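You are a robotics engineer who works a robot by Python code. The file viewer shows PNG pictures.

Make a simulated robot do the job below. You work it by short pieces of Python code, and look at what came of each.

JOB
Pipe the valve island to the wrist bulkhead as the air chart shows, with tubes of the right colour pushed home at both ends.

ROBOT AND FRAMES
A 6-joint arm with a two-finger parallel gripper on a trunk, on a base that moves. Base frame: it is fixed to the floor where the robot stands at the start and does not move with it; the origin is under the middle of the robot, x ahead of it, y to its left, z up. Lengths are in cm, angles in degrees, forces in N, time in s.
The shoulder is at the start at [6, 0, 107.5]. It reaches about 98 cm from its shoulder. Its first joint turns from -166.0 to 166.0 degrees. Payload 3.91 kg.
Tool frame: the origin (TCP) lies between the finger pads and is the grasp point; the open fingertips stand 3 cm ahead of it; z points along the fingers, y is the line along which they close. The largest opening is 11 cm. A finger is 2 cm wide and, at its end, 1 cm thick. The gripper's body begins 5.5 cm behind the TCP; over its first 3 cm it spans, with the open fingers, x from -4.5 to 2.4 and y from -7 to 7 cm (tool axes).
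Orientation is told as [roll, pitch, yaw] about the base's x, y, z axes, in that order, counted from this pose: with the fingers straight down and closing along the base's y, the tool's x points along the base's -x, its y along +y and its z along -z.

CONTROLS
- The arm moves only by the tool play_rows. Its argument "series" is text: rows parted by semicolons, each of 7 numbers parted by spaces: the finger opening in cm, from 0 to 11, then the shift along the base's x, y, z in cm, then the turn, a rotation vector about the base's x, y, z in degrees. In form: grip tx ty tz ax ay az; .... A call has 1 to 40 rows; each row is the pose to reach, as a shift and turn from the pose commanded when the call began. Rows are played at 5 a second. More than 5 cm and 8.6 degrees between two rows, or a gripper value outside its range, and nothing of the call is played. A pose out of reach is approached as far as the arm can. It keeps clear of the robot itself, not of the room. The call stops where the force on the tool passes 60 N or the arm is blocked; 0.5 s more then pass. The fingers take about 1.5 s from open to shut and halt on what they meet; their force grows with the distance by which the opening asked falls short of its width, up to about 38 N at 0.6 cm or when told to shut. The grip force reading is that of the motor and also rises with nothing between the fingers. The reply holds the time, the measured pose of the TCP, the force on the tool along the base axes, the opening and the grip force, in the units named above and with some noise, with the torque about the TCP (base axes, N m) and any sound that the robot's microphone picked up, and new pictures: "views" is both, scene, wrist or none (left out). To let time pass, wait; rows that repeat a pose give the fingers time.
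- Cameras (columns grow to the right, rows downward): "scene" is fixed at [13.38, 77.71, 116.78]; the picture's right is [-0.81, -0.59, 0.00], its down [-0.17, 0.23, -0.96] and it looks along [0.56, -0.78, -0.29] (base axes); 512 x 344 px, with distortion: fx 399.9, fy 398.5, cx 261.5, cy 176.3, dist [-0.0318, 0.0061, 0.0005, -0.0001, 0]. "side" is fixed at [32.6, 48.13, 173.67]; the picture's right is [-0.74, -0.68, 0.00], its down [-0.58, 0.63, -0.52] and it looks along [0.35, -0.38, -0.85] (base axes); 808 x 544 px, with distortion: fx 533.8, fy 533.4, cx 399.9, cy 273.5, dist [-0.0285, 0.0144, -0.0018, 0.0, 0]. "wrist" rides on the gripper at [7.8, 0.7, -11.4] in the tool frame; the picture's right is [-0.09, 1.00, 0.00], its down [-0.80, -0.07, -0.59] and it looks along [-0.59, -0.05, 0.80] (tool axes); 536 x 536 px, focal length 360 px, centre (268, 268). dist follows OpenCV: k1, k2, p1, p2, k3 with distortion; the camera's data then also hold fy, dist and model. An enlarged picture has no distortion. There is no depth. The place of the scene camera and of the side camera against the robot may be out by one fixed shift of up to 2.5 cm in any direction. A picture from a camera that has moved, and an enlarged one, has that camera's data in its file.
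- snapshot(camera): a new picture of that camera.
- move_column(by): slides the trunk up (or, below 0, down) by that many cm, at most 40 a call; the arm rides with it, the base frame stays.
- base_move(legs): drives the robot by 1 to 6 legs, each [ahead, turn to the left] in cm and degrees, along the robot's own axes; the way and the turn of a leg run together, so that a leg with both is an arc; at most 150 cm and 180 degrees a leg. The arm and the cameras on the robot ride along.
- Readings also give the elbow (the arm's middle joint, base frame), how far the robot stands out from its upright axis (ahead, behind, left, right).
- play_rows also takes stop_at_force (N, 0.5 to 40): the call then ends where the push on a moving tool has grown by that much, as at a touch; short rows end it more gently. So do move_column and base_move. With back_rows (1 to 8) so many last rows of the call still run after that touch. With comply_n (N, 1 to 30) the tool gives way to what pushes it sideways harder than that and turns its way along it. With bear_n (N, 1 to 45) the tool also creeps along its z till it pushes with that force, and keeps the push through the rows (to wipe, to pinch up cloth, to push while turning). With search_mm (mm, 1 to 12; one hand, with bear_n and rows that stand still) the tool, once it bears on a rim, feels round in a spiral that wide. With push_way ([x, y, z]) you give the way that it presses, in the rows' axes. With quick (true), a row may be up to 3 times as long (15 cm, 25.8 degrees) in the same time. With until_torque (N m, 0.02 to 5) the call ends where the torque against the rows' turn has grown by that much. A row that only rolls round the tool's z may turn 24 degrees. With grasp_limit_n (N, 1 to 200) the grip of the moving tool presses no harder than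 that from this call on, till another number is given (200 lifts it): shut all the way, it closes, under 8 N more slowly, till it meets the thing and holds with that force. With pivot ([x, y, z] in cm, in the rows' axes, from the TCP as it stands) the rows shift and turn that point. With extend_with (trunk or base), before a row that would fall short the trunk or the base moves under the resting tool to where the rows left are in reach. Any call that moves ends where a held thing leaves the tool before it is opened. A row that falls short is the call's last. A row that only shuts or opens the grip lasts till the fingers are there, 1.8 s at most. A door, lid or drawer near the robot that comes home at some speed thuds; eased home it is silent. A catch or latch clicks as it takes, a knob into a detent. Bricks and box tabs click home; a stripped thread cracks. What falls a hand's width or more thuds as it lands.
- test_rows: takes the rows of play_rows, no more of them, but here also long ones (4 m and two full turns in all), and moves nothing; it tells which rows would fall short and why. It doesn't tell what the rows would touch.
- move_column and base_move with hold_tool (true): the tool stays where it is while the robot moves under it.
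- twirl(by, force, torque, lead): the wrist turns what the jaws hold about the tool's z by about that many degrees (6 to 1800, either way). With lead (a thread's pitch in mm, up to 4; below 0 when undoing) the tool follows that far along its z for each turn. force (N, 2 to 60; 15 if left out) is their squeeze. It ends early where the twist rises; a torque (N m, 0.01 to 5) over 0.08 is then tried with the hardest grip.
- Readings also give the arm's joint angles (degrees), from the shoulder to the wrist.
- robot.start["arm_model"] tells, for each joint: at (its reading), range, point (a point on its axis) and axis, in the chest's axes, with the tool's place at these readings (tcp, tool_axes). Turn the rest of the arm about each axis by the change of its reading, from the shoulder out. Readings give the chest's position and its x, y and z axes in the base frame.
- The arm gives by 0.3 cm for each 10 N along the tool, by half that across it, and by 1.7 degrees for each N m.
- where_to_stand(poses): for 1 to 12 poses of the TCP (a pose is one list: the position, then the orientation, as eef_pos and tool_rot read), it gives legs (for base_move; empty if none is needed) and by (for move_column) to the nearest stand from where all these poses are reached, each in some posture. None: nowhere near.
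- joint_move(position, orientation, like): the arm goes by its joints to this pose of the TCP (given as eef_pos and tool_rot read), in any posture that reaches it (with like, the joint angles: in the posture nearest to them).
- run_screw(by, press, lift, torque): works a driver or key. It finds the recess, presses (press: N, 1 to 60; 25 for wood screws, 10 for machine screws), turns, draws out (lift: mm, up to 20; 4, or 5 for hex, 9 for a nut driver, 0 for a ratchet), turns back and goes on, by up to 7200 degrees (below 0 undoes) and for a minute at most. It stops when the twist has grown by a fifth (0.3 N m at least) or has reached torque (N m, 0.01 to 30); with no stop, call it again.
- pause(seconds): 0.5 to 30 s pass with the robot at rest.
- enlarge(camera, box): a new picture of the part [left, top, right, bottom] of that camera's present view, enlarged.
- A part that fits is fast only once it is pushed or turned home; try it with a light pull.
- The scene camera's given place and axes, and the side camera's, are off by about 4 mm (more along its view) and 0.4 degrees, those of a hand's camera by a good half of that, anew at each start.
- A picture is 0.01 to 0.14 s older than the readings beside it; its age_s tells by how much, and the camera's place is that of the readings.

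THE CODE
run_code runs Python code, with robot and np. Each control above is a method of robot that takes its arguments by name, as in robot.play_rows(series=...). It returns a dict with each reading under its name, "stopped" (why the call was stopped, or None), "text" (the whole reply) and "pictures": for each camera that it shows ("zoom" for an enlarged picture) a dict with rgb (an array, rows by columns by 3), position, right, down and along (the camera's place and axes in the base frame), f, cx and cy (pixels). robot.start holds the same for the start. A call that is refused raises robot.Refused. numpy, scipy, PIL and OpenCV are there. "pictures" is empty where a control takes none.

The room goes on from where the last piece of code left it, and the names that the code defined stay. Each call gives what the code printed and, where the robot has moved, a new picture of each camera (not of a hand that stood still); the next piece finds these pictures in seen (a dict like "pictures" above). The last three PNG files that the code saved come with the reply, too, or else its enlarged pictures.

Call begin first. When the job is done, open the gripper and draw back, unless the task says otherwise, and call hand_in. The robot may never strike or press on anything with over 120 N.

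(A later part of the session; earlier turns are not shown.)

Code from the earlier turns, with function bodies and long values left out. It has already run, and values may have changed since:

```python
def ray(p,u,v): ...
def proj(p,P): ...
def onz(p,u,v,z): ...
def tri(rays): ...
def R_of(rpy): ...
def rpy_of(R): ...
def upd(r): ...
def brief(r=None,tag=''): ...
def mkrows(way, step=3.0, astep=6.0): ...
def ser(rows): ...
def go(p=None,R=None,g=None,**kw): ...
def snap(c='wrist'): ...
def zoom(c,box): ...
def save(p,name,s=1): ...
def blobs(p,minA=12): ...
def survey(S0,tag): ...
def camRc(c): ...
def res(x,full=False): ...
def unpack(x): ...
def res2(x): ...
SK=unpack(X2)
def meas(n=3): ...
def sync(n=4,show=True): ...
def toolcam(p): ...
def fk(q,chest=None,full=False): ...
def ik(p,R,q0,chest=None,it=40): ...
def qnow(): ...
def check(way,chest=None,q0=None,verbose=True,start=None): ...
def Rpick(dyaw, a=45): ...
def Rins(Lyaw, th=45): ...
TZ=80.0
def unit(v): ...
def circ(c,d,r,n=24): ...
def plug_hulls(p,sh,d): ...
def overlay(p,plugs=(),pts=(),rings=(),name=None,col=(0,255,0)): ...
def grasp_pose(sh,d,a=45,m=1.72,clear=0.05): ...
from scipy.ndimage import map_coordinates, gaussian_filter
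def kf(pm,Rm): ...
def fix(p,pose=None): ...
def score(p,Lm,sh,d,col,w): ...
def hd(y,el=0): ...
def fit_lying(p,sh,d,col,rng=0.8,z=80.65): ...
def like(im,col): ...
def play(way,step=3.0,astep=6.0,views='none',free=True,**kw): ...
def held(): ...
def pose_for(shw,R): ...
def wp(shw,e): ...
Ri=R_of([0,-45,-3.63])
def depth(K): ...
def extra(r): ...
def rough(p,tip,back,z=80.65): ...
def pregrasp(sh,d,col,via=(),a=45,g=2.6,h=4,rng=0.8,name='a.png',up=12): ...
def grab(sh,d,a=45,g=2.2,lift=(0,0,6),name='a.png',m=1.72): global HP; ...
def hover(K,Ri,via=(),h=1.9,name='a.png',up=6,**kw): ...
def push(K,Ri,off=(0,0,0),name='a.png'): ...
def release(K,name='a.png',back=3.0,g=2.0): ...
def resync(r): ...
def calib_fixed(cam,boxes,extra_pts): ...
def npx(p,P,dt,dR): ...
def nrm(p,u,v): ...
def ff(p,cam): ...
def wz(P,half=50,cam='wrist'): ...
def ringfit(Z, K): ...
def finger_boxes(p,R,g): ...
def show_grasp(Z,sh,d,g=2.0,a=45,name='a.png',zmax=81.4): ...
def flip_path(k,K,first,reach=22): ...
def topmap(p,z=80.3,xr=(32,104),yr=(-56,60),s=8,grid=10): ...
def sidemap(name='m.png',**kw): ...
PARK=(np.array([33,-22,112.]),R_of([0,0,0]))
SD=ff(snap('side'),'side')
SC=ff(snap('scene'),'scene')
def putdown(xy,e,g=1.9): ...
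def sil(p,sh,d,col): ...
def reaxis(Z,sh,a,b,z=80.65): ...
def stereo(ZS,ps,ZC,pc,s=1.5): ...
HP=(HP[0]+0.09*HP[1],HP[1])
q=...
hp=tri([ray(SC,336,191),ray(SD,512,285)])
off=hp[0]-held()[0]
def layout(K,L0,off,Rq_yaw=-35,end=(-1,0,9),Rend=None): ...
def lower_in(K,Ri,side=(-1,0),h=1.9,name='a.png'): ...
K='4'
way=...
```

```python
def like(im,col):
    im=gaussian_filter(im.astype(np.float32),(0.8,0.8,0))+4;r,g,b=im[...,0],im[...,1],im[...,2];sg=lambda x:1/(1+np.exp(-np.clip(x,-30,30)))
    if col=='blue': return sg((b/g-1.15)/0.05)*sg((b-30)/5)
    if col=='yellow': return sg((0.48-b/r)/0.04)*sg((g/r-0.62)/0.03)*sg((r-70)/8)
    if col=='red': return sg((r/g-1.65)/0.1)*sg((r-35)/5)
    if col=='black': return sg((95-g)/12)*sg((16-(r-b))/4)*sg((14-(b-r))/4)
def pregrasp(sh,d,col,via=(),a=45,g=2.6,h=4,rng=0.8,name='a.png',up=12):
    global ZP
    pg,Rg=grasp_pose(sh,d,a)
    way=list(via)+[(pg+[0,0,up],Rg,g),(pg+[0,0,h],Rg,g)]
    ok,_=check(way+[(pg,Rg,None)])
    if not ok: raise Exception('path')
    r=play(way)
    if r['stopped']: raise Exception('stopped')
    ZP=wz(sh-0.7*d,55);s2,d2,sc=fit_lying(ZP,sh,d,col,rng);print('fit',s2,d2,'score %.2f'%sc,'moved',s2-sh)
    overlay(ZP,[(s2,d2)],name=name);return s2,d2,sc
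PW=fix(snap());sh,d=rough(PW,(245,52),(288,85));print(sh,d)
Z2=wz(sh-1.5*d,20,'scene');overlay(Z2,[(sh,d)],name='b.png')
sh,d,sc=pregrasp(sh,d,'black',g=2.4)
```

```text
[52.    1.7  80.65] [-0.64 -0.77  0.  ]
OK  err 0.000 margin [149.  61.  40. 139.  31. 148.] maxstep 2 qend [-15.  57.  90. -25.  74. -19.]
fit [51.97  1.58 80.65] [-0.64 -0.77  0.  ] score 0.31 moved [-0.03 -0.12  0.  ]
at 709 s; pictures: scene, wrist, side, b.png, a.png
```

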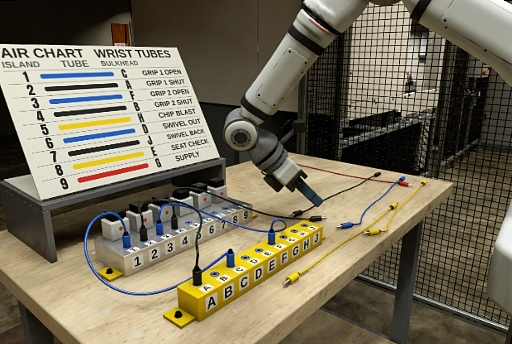

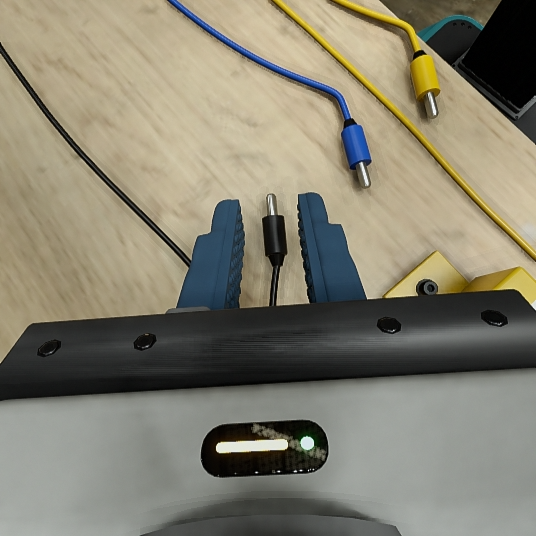

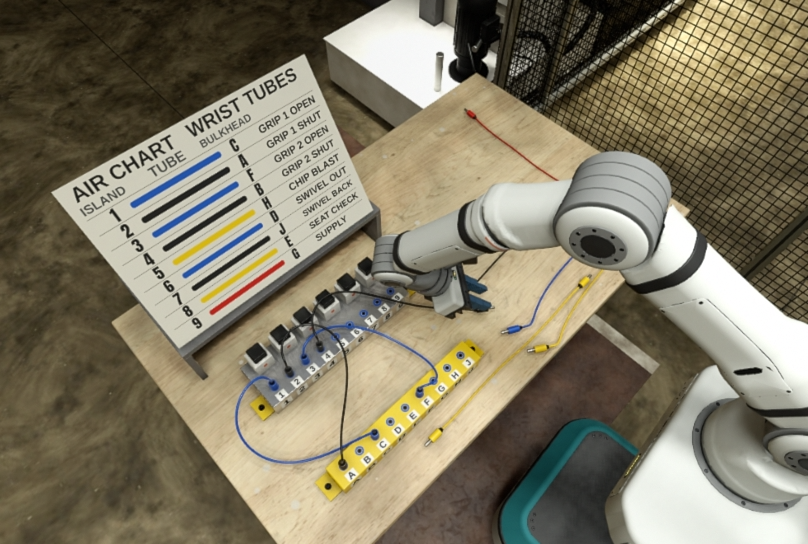

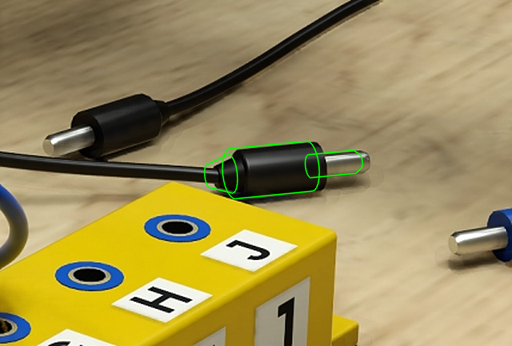

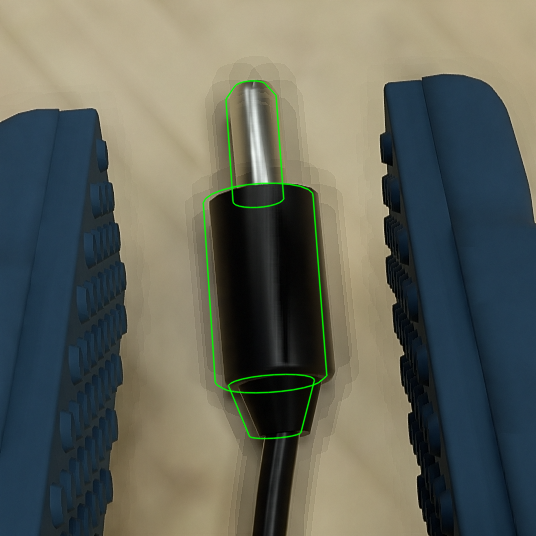

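```python
sh=sh+0.05*np.cross([0,0,1.],d)*-1
Z=grab(sh,d,g=2.1,lift=(0,1,8),name='c.png')
K='B';s=SK['4']
up=[wp([54,8,100],[0,15,40]),wp([58,18,112],[0,-10,25]),wp([63,s[1]+1,120],[0,-25,10])]
dn=[wp([63,s[1]+15,114],[0,-35,0]),wp([60,s[1]+26,102],[0,-45,-10]),wp([54,s[1]+24,97],[0,-45,-20]),wp([51,46,95],[0,-45,-20]),wp(SK[K]+[-0.7,0,8],Ri)]
if check(up+dn+[wp(SK[K],Ri)])[0]:
    r=play(up,step=2.0,stop_at_force=6);brief();save(snap('scene'),'b.png',1.3)
    if not r['stopped']: r=play(dn,step=2.0,stop_at_force=6);brief()
    if not r['stopped']: Z=lower_in(K,Ri,(-0.7,0))
```

```text
grip 1.03 38.6 [0.1, 0.6, 0.5]
lifted 1.11 [-0.1, -0.1, -0.8] None (array([0.68, 0.  , 3.81]), array([0.71, 0.  , 0.71]))
OK  err 0.000 margin [102.  66.  31.  68.  34.  25.] maxstep 7 qend [-55.  43. 115. -96.  37. 147.]
 t 734.0 p [61.9, 30.6, 123.69] rot [-0.2, -25.2, 10.0] F [-0.7, 0.3, -0.3] T [-0.02, 0.03, 0.03] g 1.09 37.8 J [-31.7, 21.8, 0.0, 75.4, -10.8, 59.7, 25.3]   []
 t 758.1 p [47.57, 38.07, 95.1] rot [0.0, -45.1, -3.4] F [-0.8, 0.1, -1.4] T [0.01, 0.0, -0.04] g 1.09 38.0 J [-55.3, 32.5, 0.0, 115.9, -84.7, 37.4, 132.6]   []
 t 762.1 p [48.3, 37.97, 89.08] rot [-0.1, -45.1, -3.5] F [0.0, 0.1, 0.1] T [0.0, 0.0, 0.03] g 1.09 38.5 J [-54.6, 40.2, 0.0, 115.0, -94.2, 37.0, 143.8]   []
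ring [ 0.99 -0.02  0.06]
at 762 s; pictures: scene, wrist, side, c.png, b.png, a.png
```

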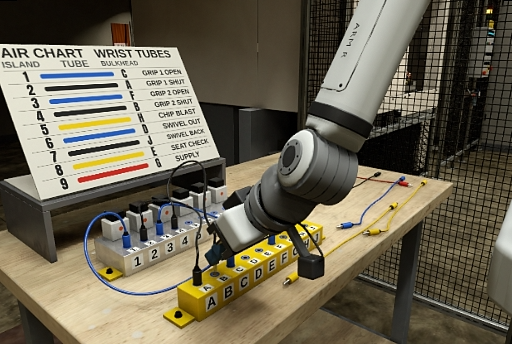

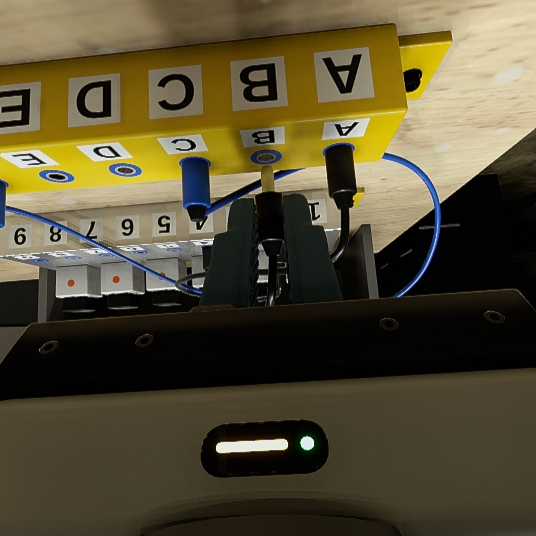

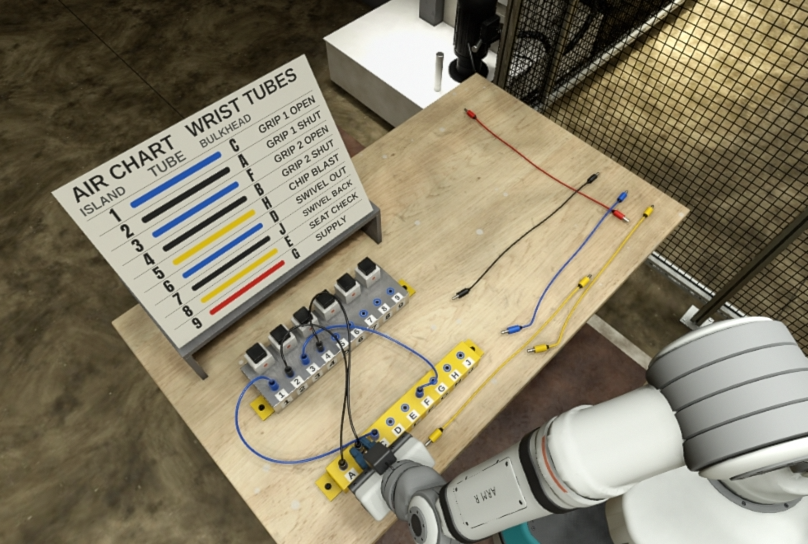

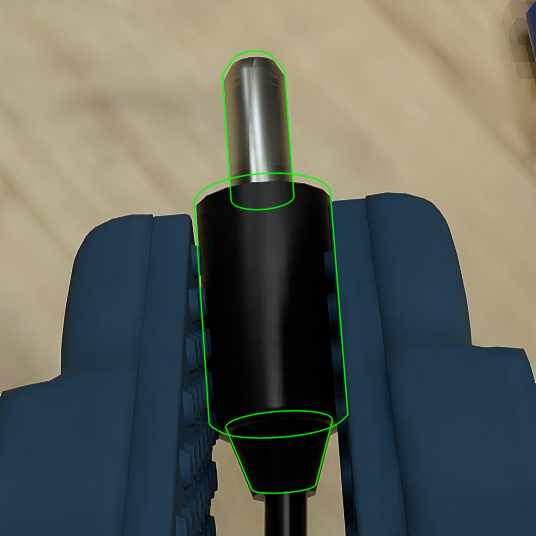

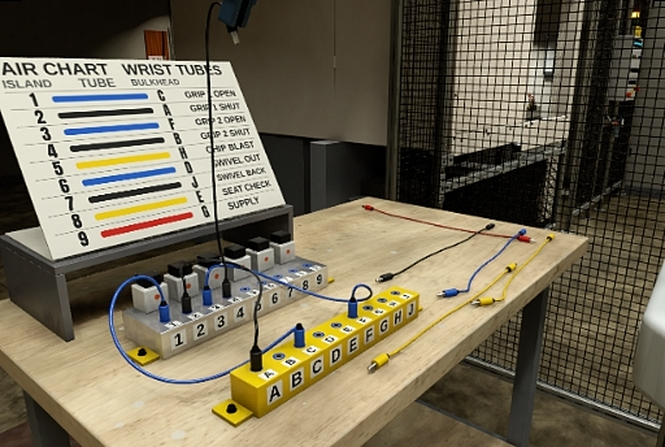

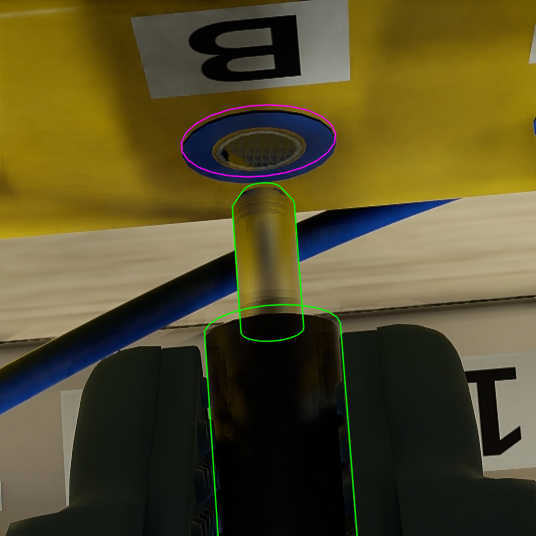

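```python
HP=(HP[0]-0.08*HP[1],HP[1])
if push(K,Ri,off=Ri[:,1]*-0.02):
    release(K,'b.png')
    way=[([40,15,112],R_of([0,0,0]),None),(*PARK,None)]
    if check(way)[0]: play(way)
    save(wz([60,30,88],60,'scene'),'c.png',1.5)
```

```text
0.80 [ 0.07 -0.18  0.98] [0.1, -0.2, 3.9] None []
 0.20 [0.05 0.01 0.52] [0.4, -0.5, 7.5] None []
 -0.30 [0.02 0.04 0.28] [1.2, -1.6, 13.8] None []
 -0.70 [-0.03  0.1   0.07] [1.2, -1.1, 15.4] None ['heard: snap']
 -1.00 [-0.03  0.1   0.07] [0.8, -2.4, 21.8] None []
 0.35 [ 0.08 -0.01  0.09] [-0.4, 1.4, -8.9] None []
 -0.63 [ 0.12  0.09 -0.06] [-0.7, -1.7, 13.6] None []
 0.02 [ 0.13  0.1  -0.07] [-0.2, -0.1, -0.5] None []
snap True moved in pull 0.03
 t 779.1 p [44.64, 38.14, 102.59] rot [0.0, -45.2, -3.5] F [-1.2, 0.2, 1.6] T [-0.02, 0.0, 0.05] g 2.0 0.2 J [-58.2, 22.7, 0.0, 116.9, -72.1, 41.0, 119.5]   []
OK  err 0.000 margin [106.  74.  17.  92.  55.  52.] maxstep 9 qend [ 39.  -4. 124.   0.  60. -39.]
at 784 s; pictures: scene, wrist, side, a.png, b.png, c.png
```

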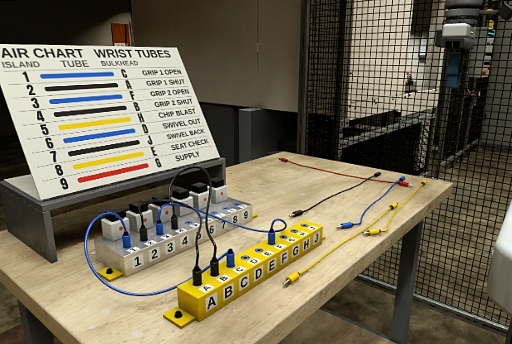

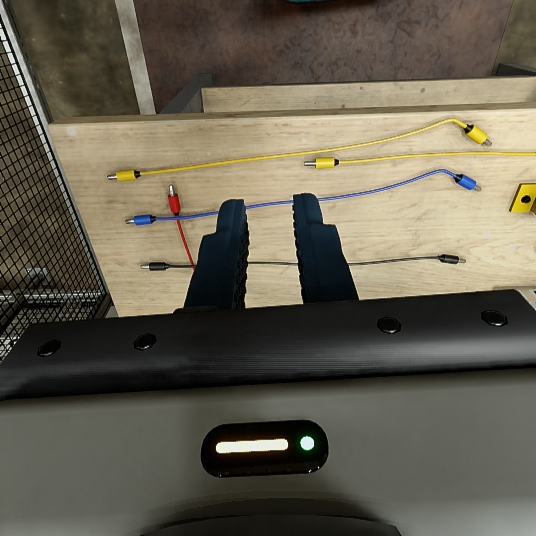

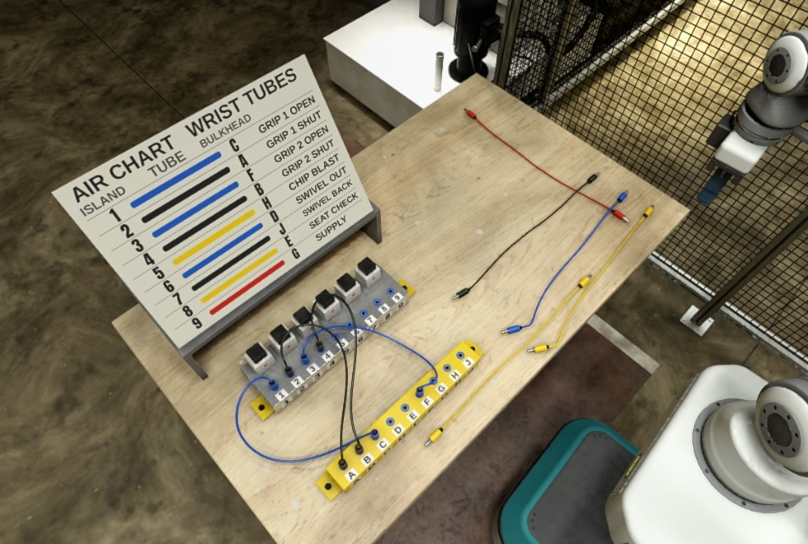

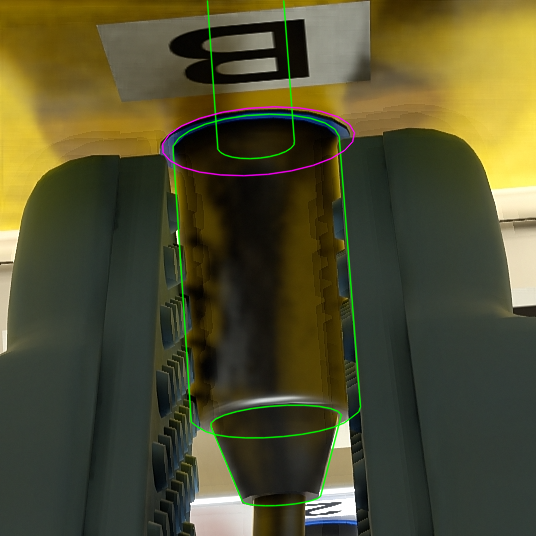

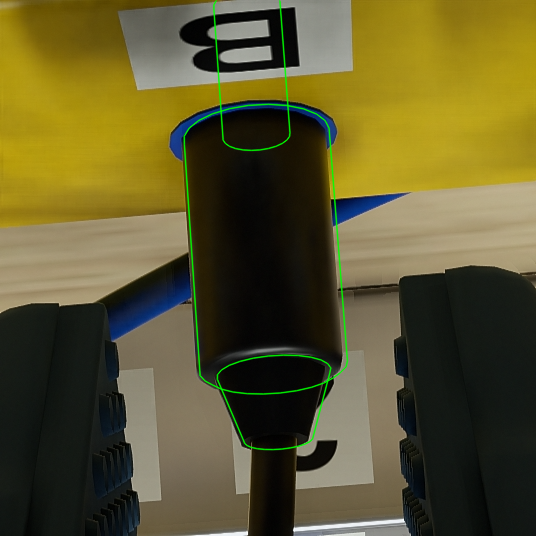

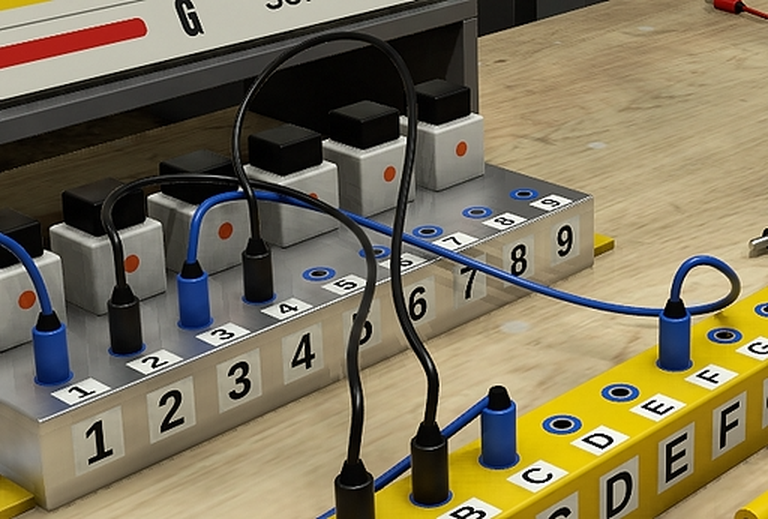

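```python
r=robot.move_column(by=-10);resync(r)
sh,d=np.array([43.6,27.8,80.65]),unit([0.04,1,0])
sh,d,sc=pregrasp(sh,d,'yellow',via=[([40,0,104],R_of([0,15,-50]),2.4)],up=12,g=2.4,h=5,rng=1.0)
save(wz([47,20,86],35,'scene'),'b.png',1.3)
```

```text
OK  err 0.000 margin [125.  79.  15.  77.  41. 114.] maxstep 6 qend [-16.  28. 132.  87.  42.  28.]
fit [43.5  28.05 80.65] [0.05 1.   0.  ] score 0.56 moved [-0.1   0.25  0.  ]
at 790 s; pictures: scene, wrist, side, a.png, b.png
```

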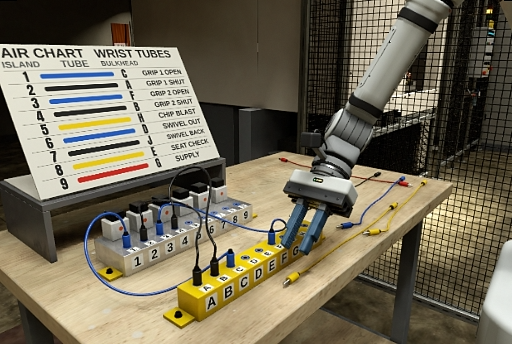

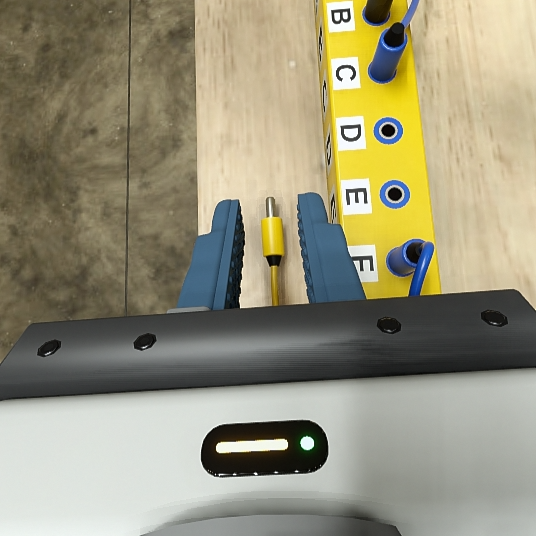

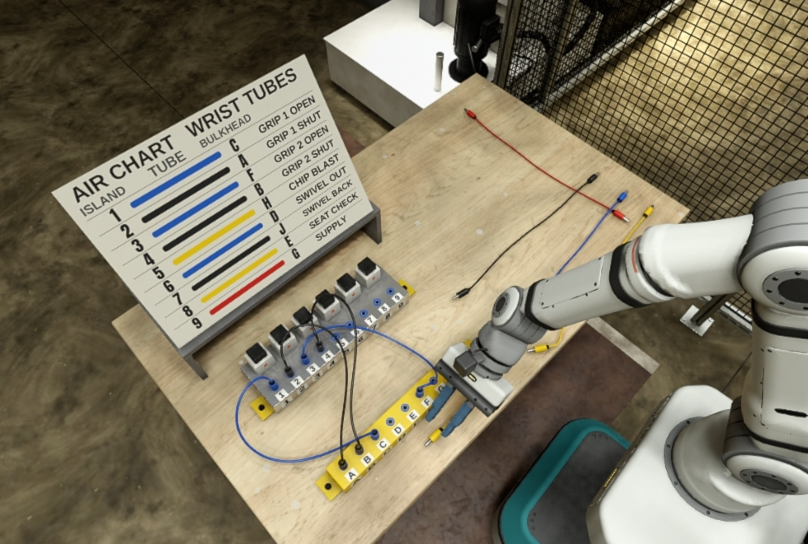

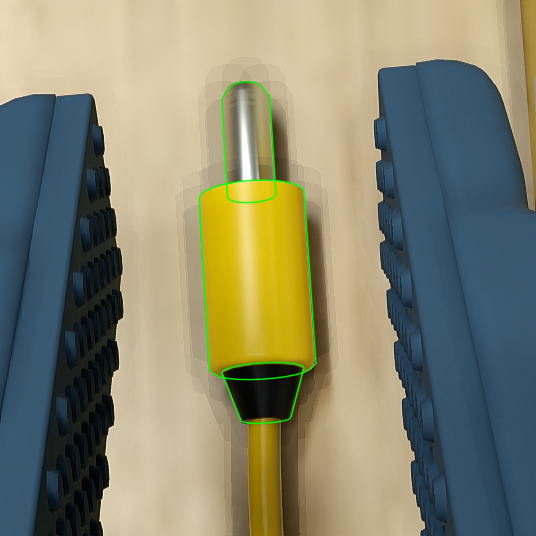

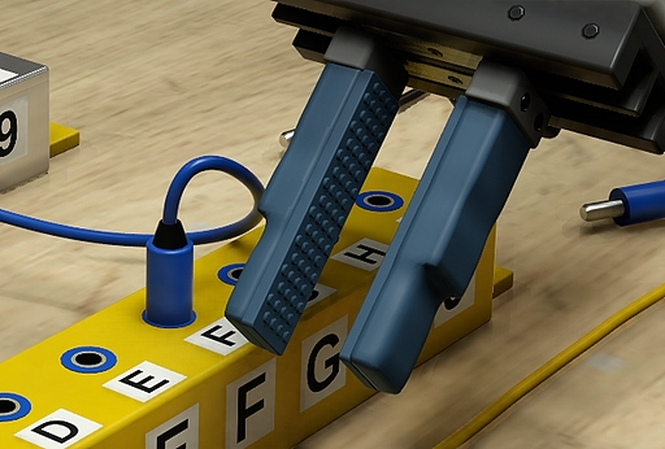

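```python
Z=grab(sh,d,g=2.2,lift=(-1,-1,9))
Rq=R_of([0,-45,-35])
way=[wp([43,16,104],[0,15,-80]),wp([44,2,116],[0,-10,-70]),wp([46,-2,121],[0,-35,-45]),wp([47.5,-3,120],Rq)]
if check(way)[0]: play(way,step=1.5);robot.pause(seconds=4);brief()
```

```text
grip 1.17 37.6 [0.2, 0.2, 3.0]
lifted 1.17 [-0.4, 0.9, 0.5] None (array([0.68, 0.  , 3.81]), array([0.71, 0.  , 0.71]))
OK  err 0.000 margin [149.  66.  14.  91.  29.  84.] maxstep 8 qend [-13. -18. 112. -38.  59.  61.]
 t 805.5 p [45.82, -1.7, 123.04] rot [-0.2, -44.9, -34.7] F [0.4, 0.2, -0.7] T [0.02, 0.02, 0.01] g 1.17 37.9 J [-13.4, -17.7, 0.0, 112.1, -38.1, 58.7, 60.6]   []
at 810 s; pictures: scene, wrist, side, a.png
```

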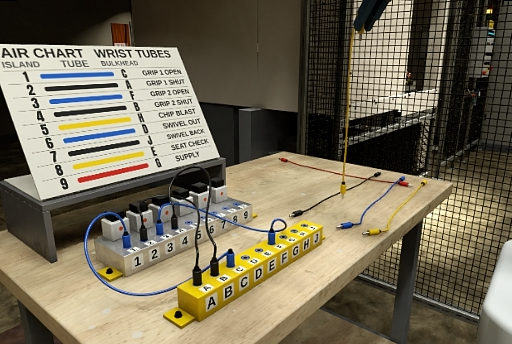

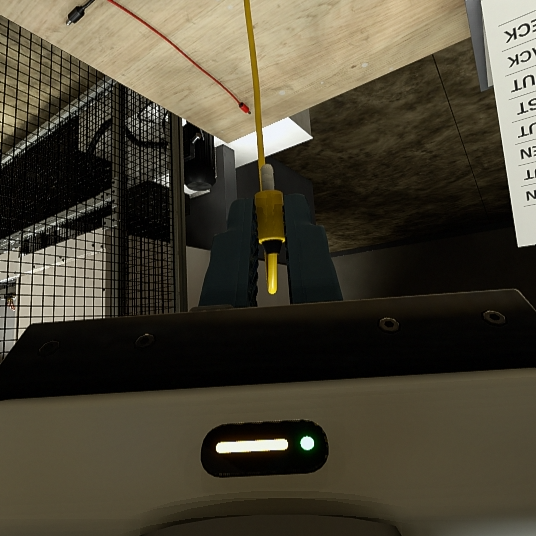

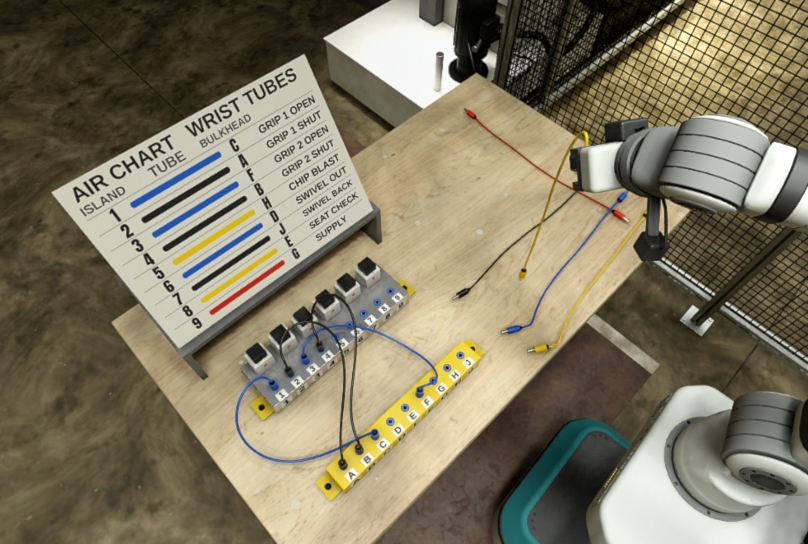

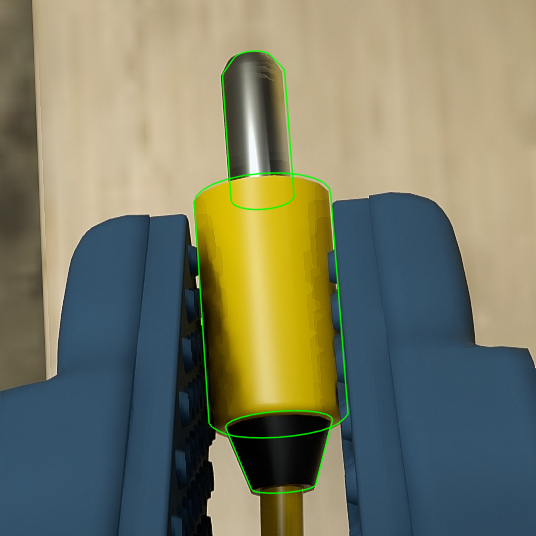

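```python
hp=tri([ray(SC,343.5,189),ray(SD,523,274)]);off=hp[0]-held()[0];print(hp,off)
assert abs(off[0])<7 and -9<off[1]<0 and -40<off[2]<-30
K='5'
layout(K,(51,-6.5),off,end=(-1.6,-9,7))
r=go(pose_for(SK[K]+[-1.3,0,6.2],Ri),step=0.7,stop_at_force=4);brief()
save(wz([64,26,88],45,'scene'),'b.png',1.3)
Z=lower_in(K,Ri,(-1.3,0))
```

```text
(array([50.24, -6.07, 85.86]), [0.02417111941171249, 0.02417111941173613]) [  2.72  -3.07 -34.12]
OK  err 0.000 margin [151.  66.  31. 124.  56. 108.] maxstep 2 qend [-12. -17. 116. -40.  54.  64.]
OK  err 0.000 margin [133.  67.  31.  75.  61.  56.] maxstep 5 qend [-31.  36. 105. -89.  24. 116.]
 t 818.9 p [64.04, 17.62, 94.2] rot [0.1, -45.1, -3.9] F [0.2, 0.2, -0.4] T [-0.02, 0.01, 0.02] g 1.17 38.5 J [-23.1, 22.9, 0.0, 113.4, -84.2, 18.6, 103.7]   []
 t 823.2 p [64.41, 26.61, 93.45] rot [0.0, -45.1, -3.9] F [-1.1, 0.1, -0.7] T [0.03, -0.02, 0.02] g 1.17 38.1 J [-32.2, 28.6, 0.0, 105.2, -74.6, 25.4, 100.3]   []
 t 827.1 p [65.6, 26.7, 88.94] rot [0.2, -44.9, -3.8] F [-0.1, 0.2, 0.9] T [0.04, 0.01, 0.0] g 1.17 37.8 J [-31.4, 33.8, 0.0, 104.5, -84.4, 24.1, 110.5]   []
ring [ 0.98 -0.02  0.08]
at 827 s; pictures: scene, wrist, side, b.png, a.png
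```

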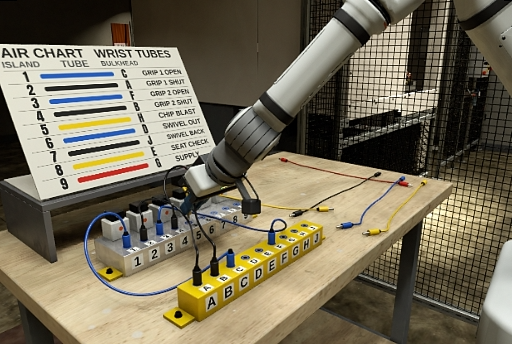

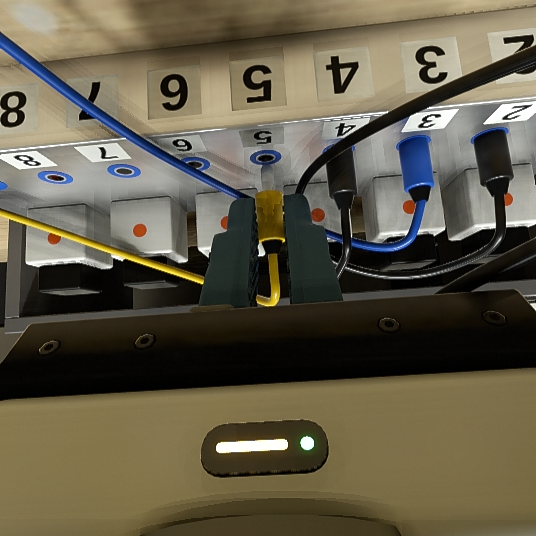

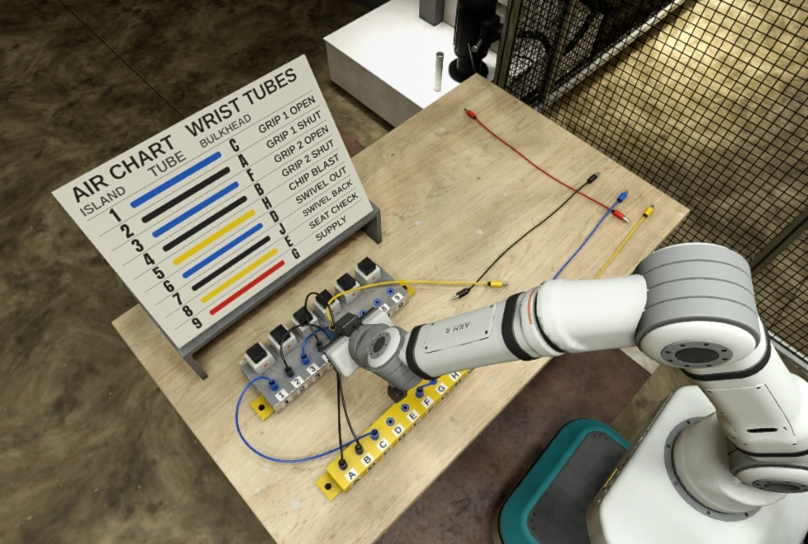

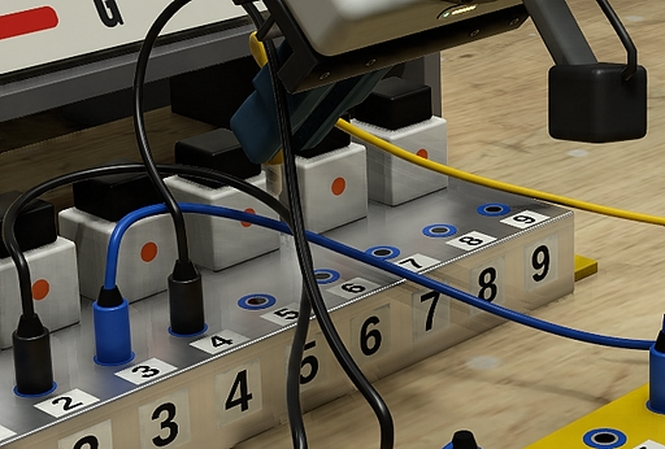

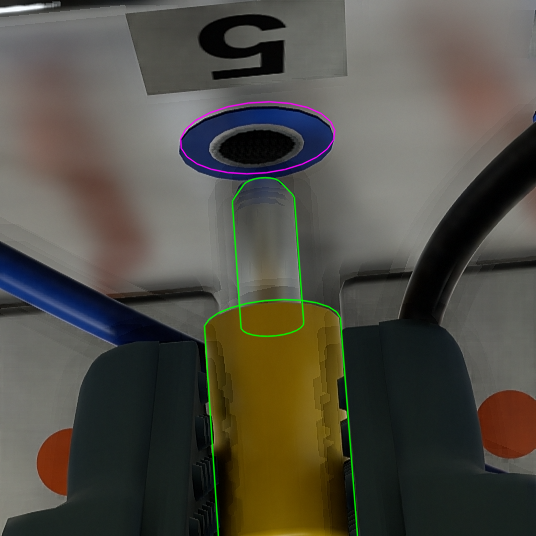

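```python
if push(K,Ri,off=Ri[:,1]*-0.03):
    release(K,'b.png')
    way=[([58,10,106],R_of([0,0,0]),6),([56,-3,102],R_of([0,0,0]),11)]
    if check(way)[0]: play(way)
```

```text
0.80 [-0.08  0.13  0.89] [-0.4, 0.2, 4.5] None []
 0.20 [0.12 0.11 0.55] [-1.1, 0.9, 7.4] None []
 -0.30 [-0.04  0.08  0.29] [-1.2, 1.2, 13.1] None []
 -0.70 [ 0.11  0.16 -0.03] [-1.1, 1.7, 13.8] None ['heard: snap']
 -1.00 [ 0.11  0.16 -0.03] [-1.4, 0.1, 19.4] None []
 0.25 [-0.03  0.11 -0.01] [-1.9, 1.1, -3.7] None []
 -0.73 [ 0.09  0.09 -0.11] [-2.4, 1.3, 13.9] None []
 -0.08 [ 0.1   0.09 -0.1 ] [-0.8, 1.0, 2.0] None []
snap True moved in pull 0.01
 t 844.6 p [62.09, 26.74, 102.52] rot [-0.2, -44.8, -3.6] F [-0.4, 0.5, -0.3] T [0.04, -0.02, -0.01] g 1.97 0.1 J [-33.7, 19.5, 0.0, 103.3, -55.5, 31.4, 79.7]   []
OK  err 0.000 margin [130.  98.  44. 108.  43.  92.] maxstep 10 qend [ 3. 16. 99. -0. 65. -3.]
at 848 s; pictures: scene, wrist, side, a.png, b.png
```

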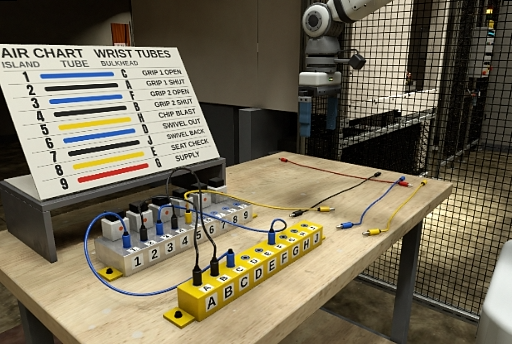

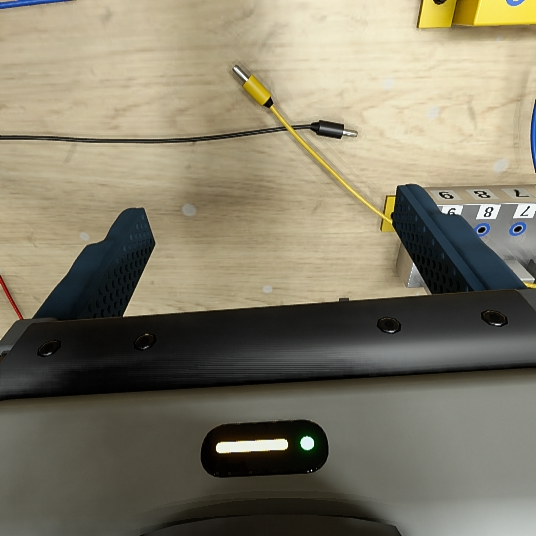

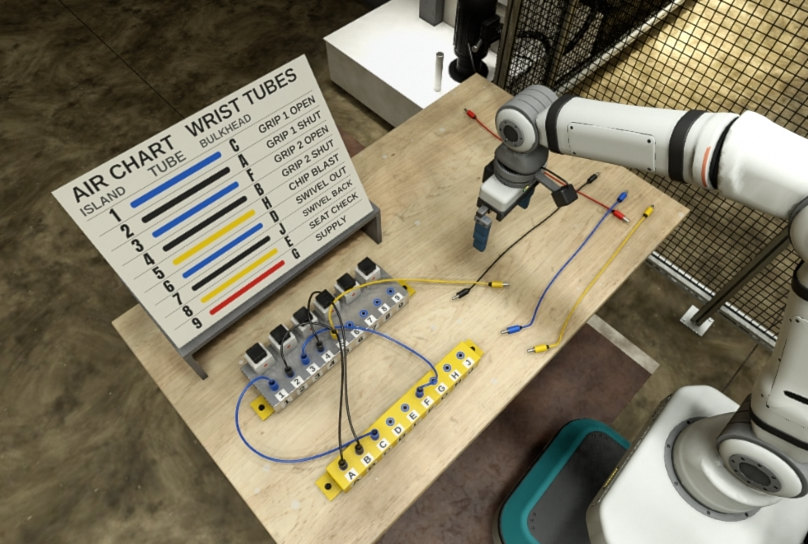

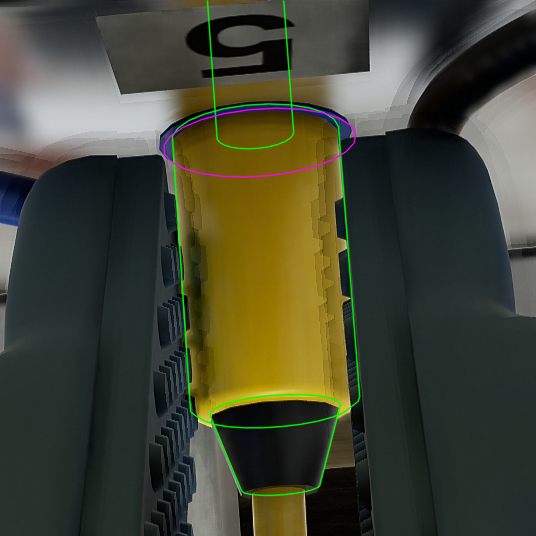

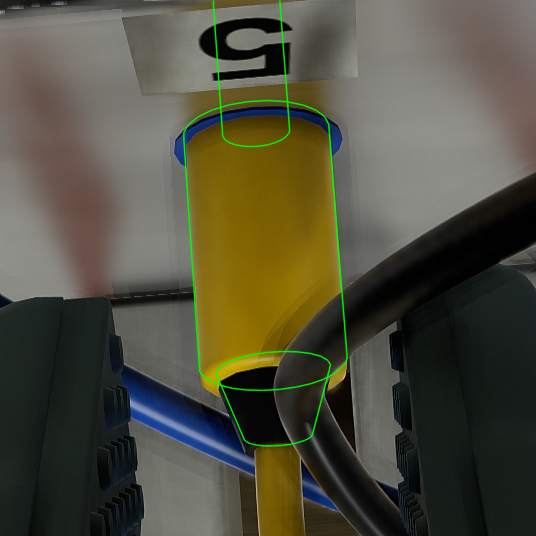

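```python
print('chart corner',tri([ray(SD,372,209),ray(SC,220,157)]),'top',tri([ray(SD,305,54),ray(SC,176,48)]))
PW=fix(snap());sh,d=rough(PW,(235,67),(272,105));print(sh,d)
Z2=wz(sh-1.5*d,20,'scene');overlay(Z2,[(sh,d)],name='b.png')
sh,d,sc=pregrasp(sh,d,'yellow',g=2.4,up=8)
```

```text
chart corner (array([78.75,  4.99, 91.45]), [0.13098598986655424, 0.1309859898665574]) top (array([ 93.63,   3.76, 117.52]), [0.14586361318335678, 0.14586361318334037])
[53.12 -4.4  80.65] [-0.75 -0.66  0.  ]
OK  err 0.000 margin [157.  70.  48. 140.  23. 145.] maxstep 2 qend [ -7.  48.  88. -24.  84. -23.]
fit [53.02 -4.51 80.65] [-0.76 -0.65  0.  ] score 0.71 moved [-0.1  -0.11  0.  ]
at 851 s; pictures: scene, wrist, side, b.png, a.png
```

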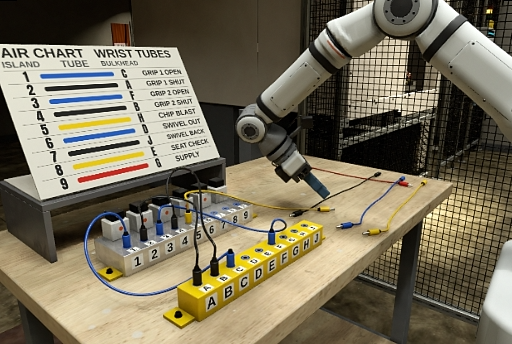

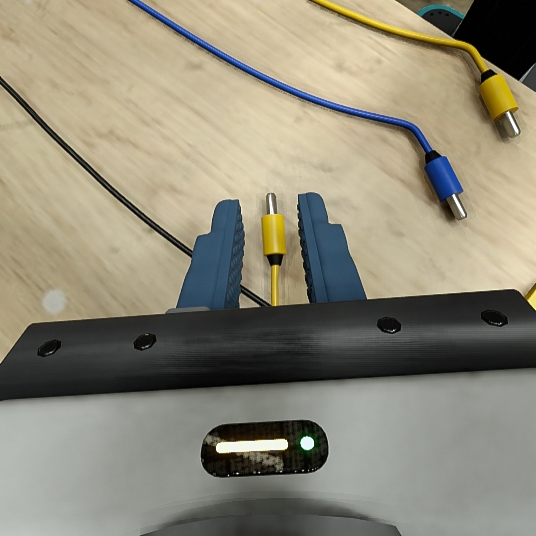

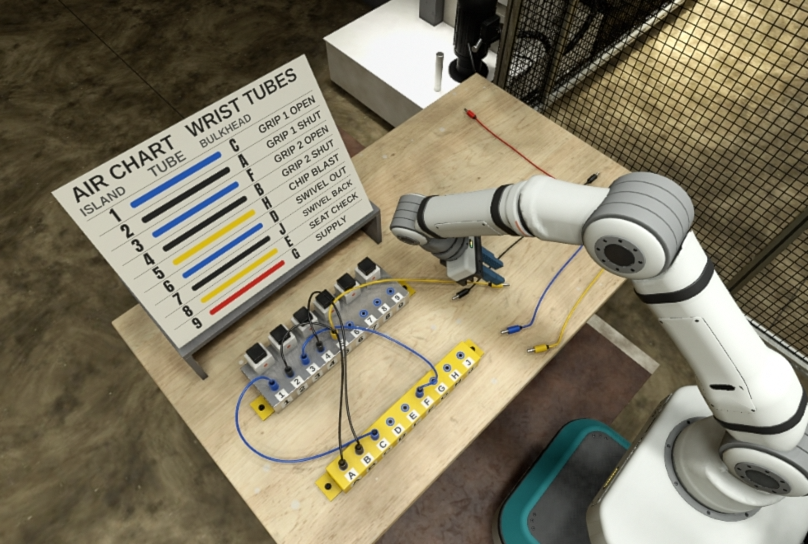

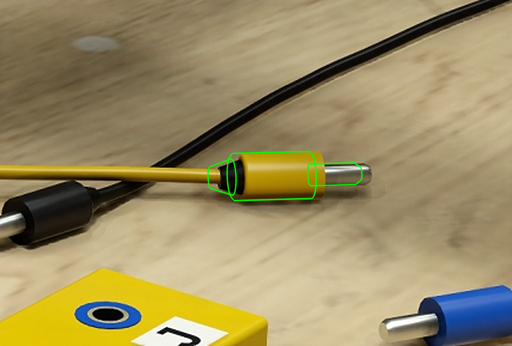

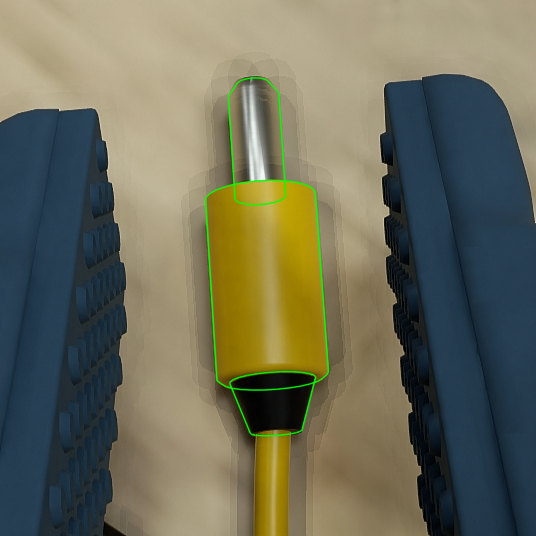

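```python
Z=grab(sh,d,g=2.1,lift=(0,1,8),name='c.png')
K='H';s=SK['5']
up=[wp([54,3,100],[0,15,35]),wp([58,14,112],[0,-10,20]),wp([63,s[1]+1,120],[0,-22,5])]
dn=[wp([61,s[1]+10,116],[0,-30,-10]),wp([54,s[1]+8,108],[0,-42,-25]),wp([50,23,100],[0,-45,-20]),wp(SK[K]+[-0.7,0,8],Ri)]
if check(up+dn+[wp(SK[K]+[0,0,-1],Ri)])[0]:
    r=play(up,step=2.0,stop_at_force=6);brief();save(snap('scene'),'b.png',1.3)
    if not r['stopped']: r=play(dn,step=2.0,stop_at_force=6);brief()
    if not r['stopped']: Z=lower_in(K,Ri,(-0.7,0))
```

```text
grip 1.15 38.0 [0.3, 0.0, 0.0]
lifted 1.15 [0.5, 0.0, -0.7] None (array([0.68, 0.  , 3.81]), array([0.71, 0.  , 0.71]))
OK  err 0.000 margin [113.  77.   5.  42.  23.  16.] maxstep 9 qend [ -35.   18.  142. -122.   31.  156.]
 t 876.4 p [62.19, 27.29, 123.78] rot [0.1, -22.1, 4.8] F [-0.6, 0.1, -1.0] T [0.01, 0.01, 0.0] g 1.15 38.4 J [-28.8, 23.7, 0.0, 56.2, -8.8, 79.9, 24.0]   []
 t 895.7 p [46.28, 17.55, 95.18] rot [-0.1, -45.0, -3.5] F [0.4, -0.3, -0.2] T [0.0, 0.01, -0.05] g 1.15 38.3 J [-35.7, 3.9, 0.0, 139.4, -92.1, 26.7, 122.3]   []
 t 899.6 p [46.94, 17.63, 89.17] rot [-0.2, -44.9, -3.5] F [-0.3, -0.1, 0.2] T [-0.02, 0.01, -0.01] g 1.15 38.1 J [-35.0, 13.6, 0.0, 141.2, -114.2, 29.1, 146.7]   []
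ring [0.99 0.08 0.04]
at 900 s; pictures: scene, wrist, side, c.png, b.png, a.png
```

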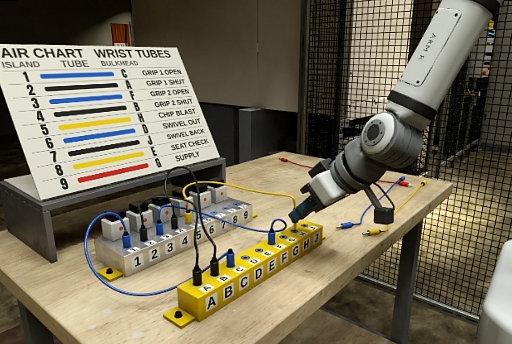

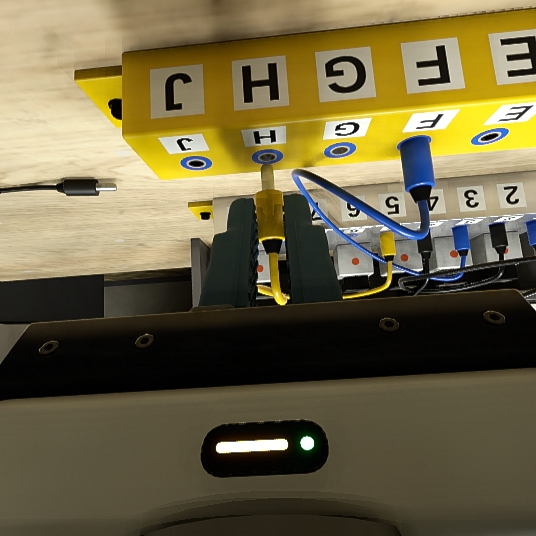

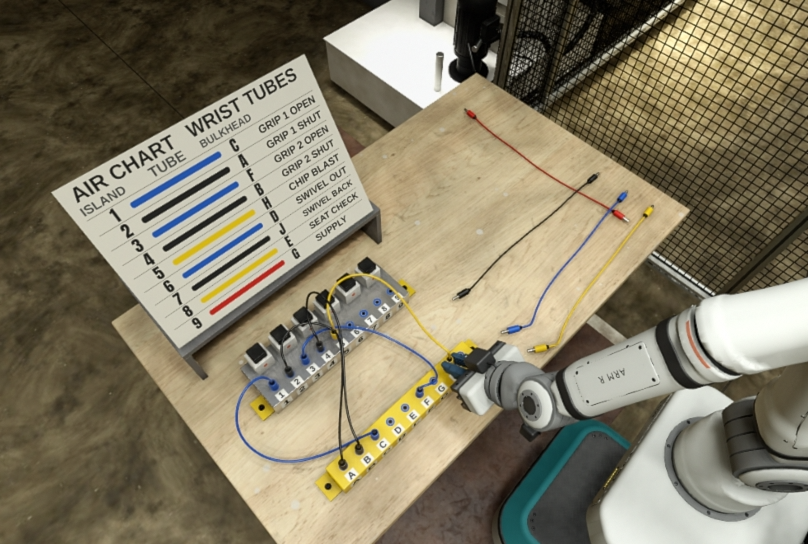

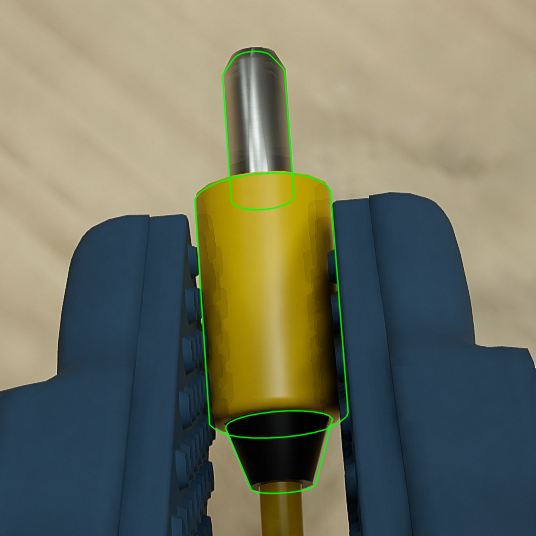

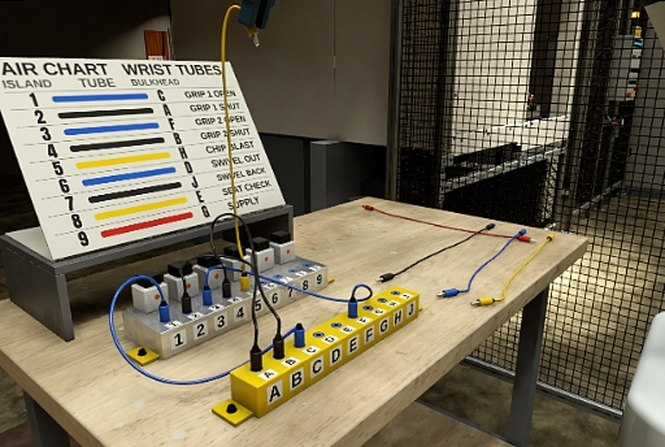

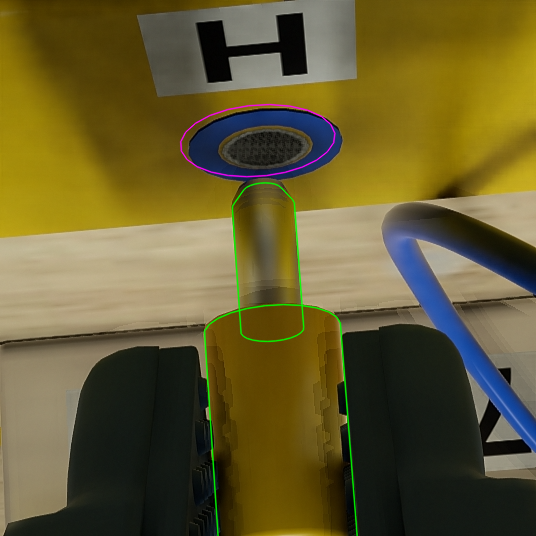

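```python
if push(K,Ri,off=Ri[:,1]*0.07):
    release(K,'b.png')
    way=[([40,5,110],R_of([0,0,0]),None),(*PARK,None)]
    if check(way)[0]: play(way)
    ZS=wz([60,22,88],65,'side');save(ZS,'a.png')
    ZC=wz([60,22,88],50,'scene');save(ZC,'c.png',1.5)
```

```text
0.80 [ 0.03 -0.02  0.94] [-0.1, -1.1, 5.3] None []
 0.20 [0.09 0.09 0.51] [1.6, 0.5, 8.1] None []
 -0.30 [ 0.08  0.01 -0.03] [1.9, 1.0, 9.9] None ['heard: snap']
 -0.70 [ 0.15  0.1  -0.06] [1.3, 0.9, 18.4] None []
 -1.00 [ 0.16  0.1  -0.05] [-0.8, -0.1, 25.9] None []
 0.23 [0.15 0.1  0.1 ] [2.7, 2.2, -5.3] None []
 -0.75 [-0.03  0.02  0.12] [0.4, -1.4, 19.6] None []
 -0.10 [-0.02  0.01  0.13] [0.5, -0.3, 3.4] None []
snap True moved in pull 0.15
 t 916.5 p [43.49, 17.73, 102.62] rot [0.5, -45.0, -4.0] F [-0.3, 0.8, 0.4] T [0.01, 0.0, 0.0] g 1.96 0.2 J [-39.1, -7.6, 0.0, 136.9, -65.6, 31.6, 95.3]   []
OK  err 0.000 margin [125.  71.  10.  98.  39.  77.] maxstep 13 qend [ 39.  -8. 112.  -0.  76. -39.]
at 921 s; pictures: scene, wrist, side, b.png, a.png, c.png
```

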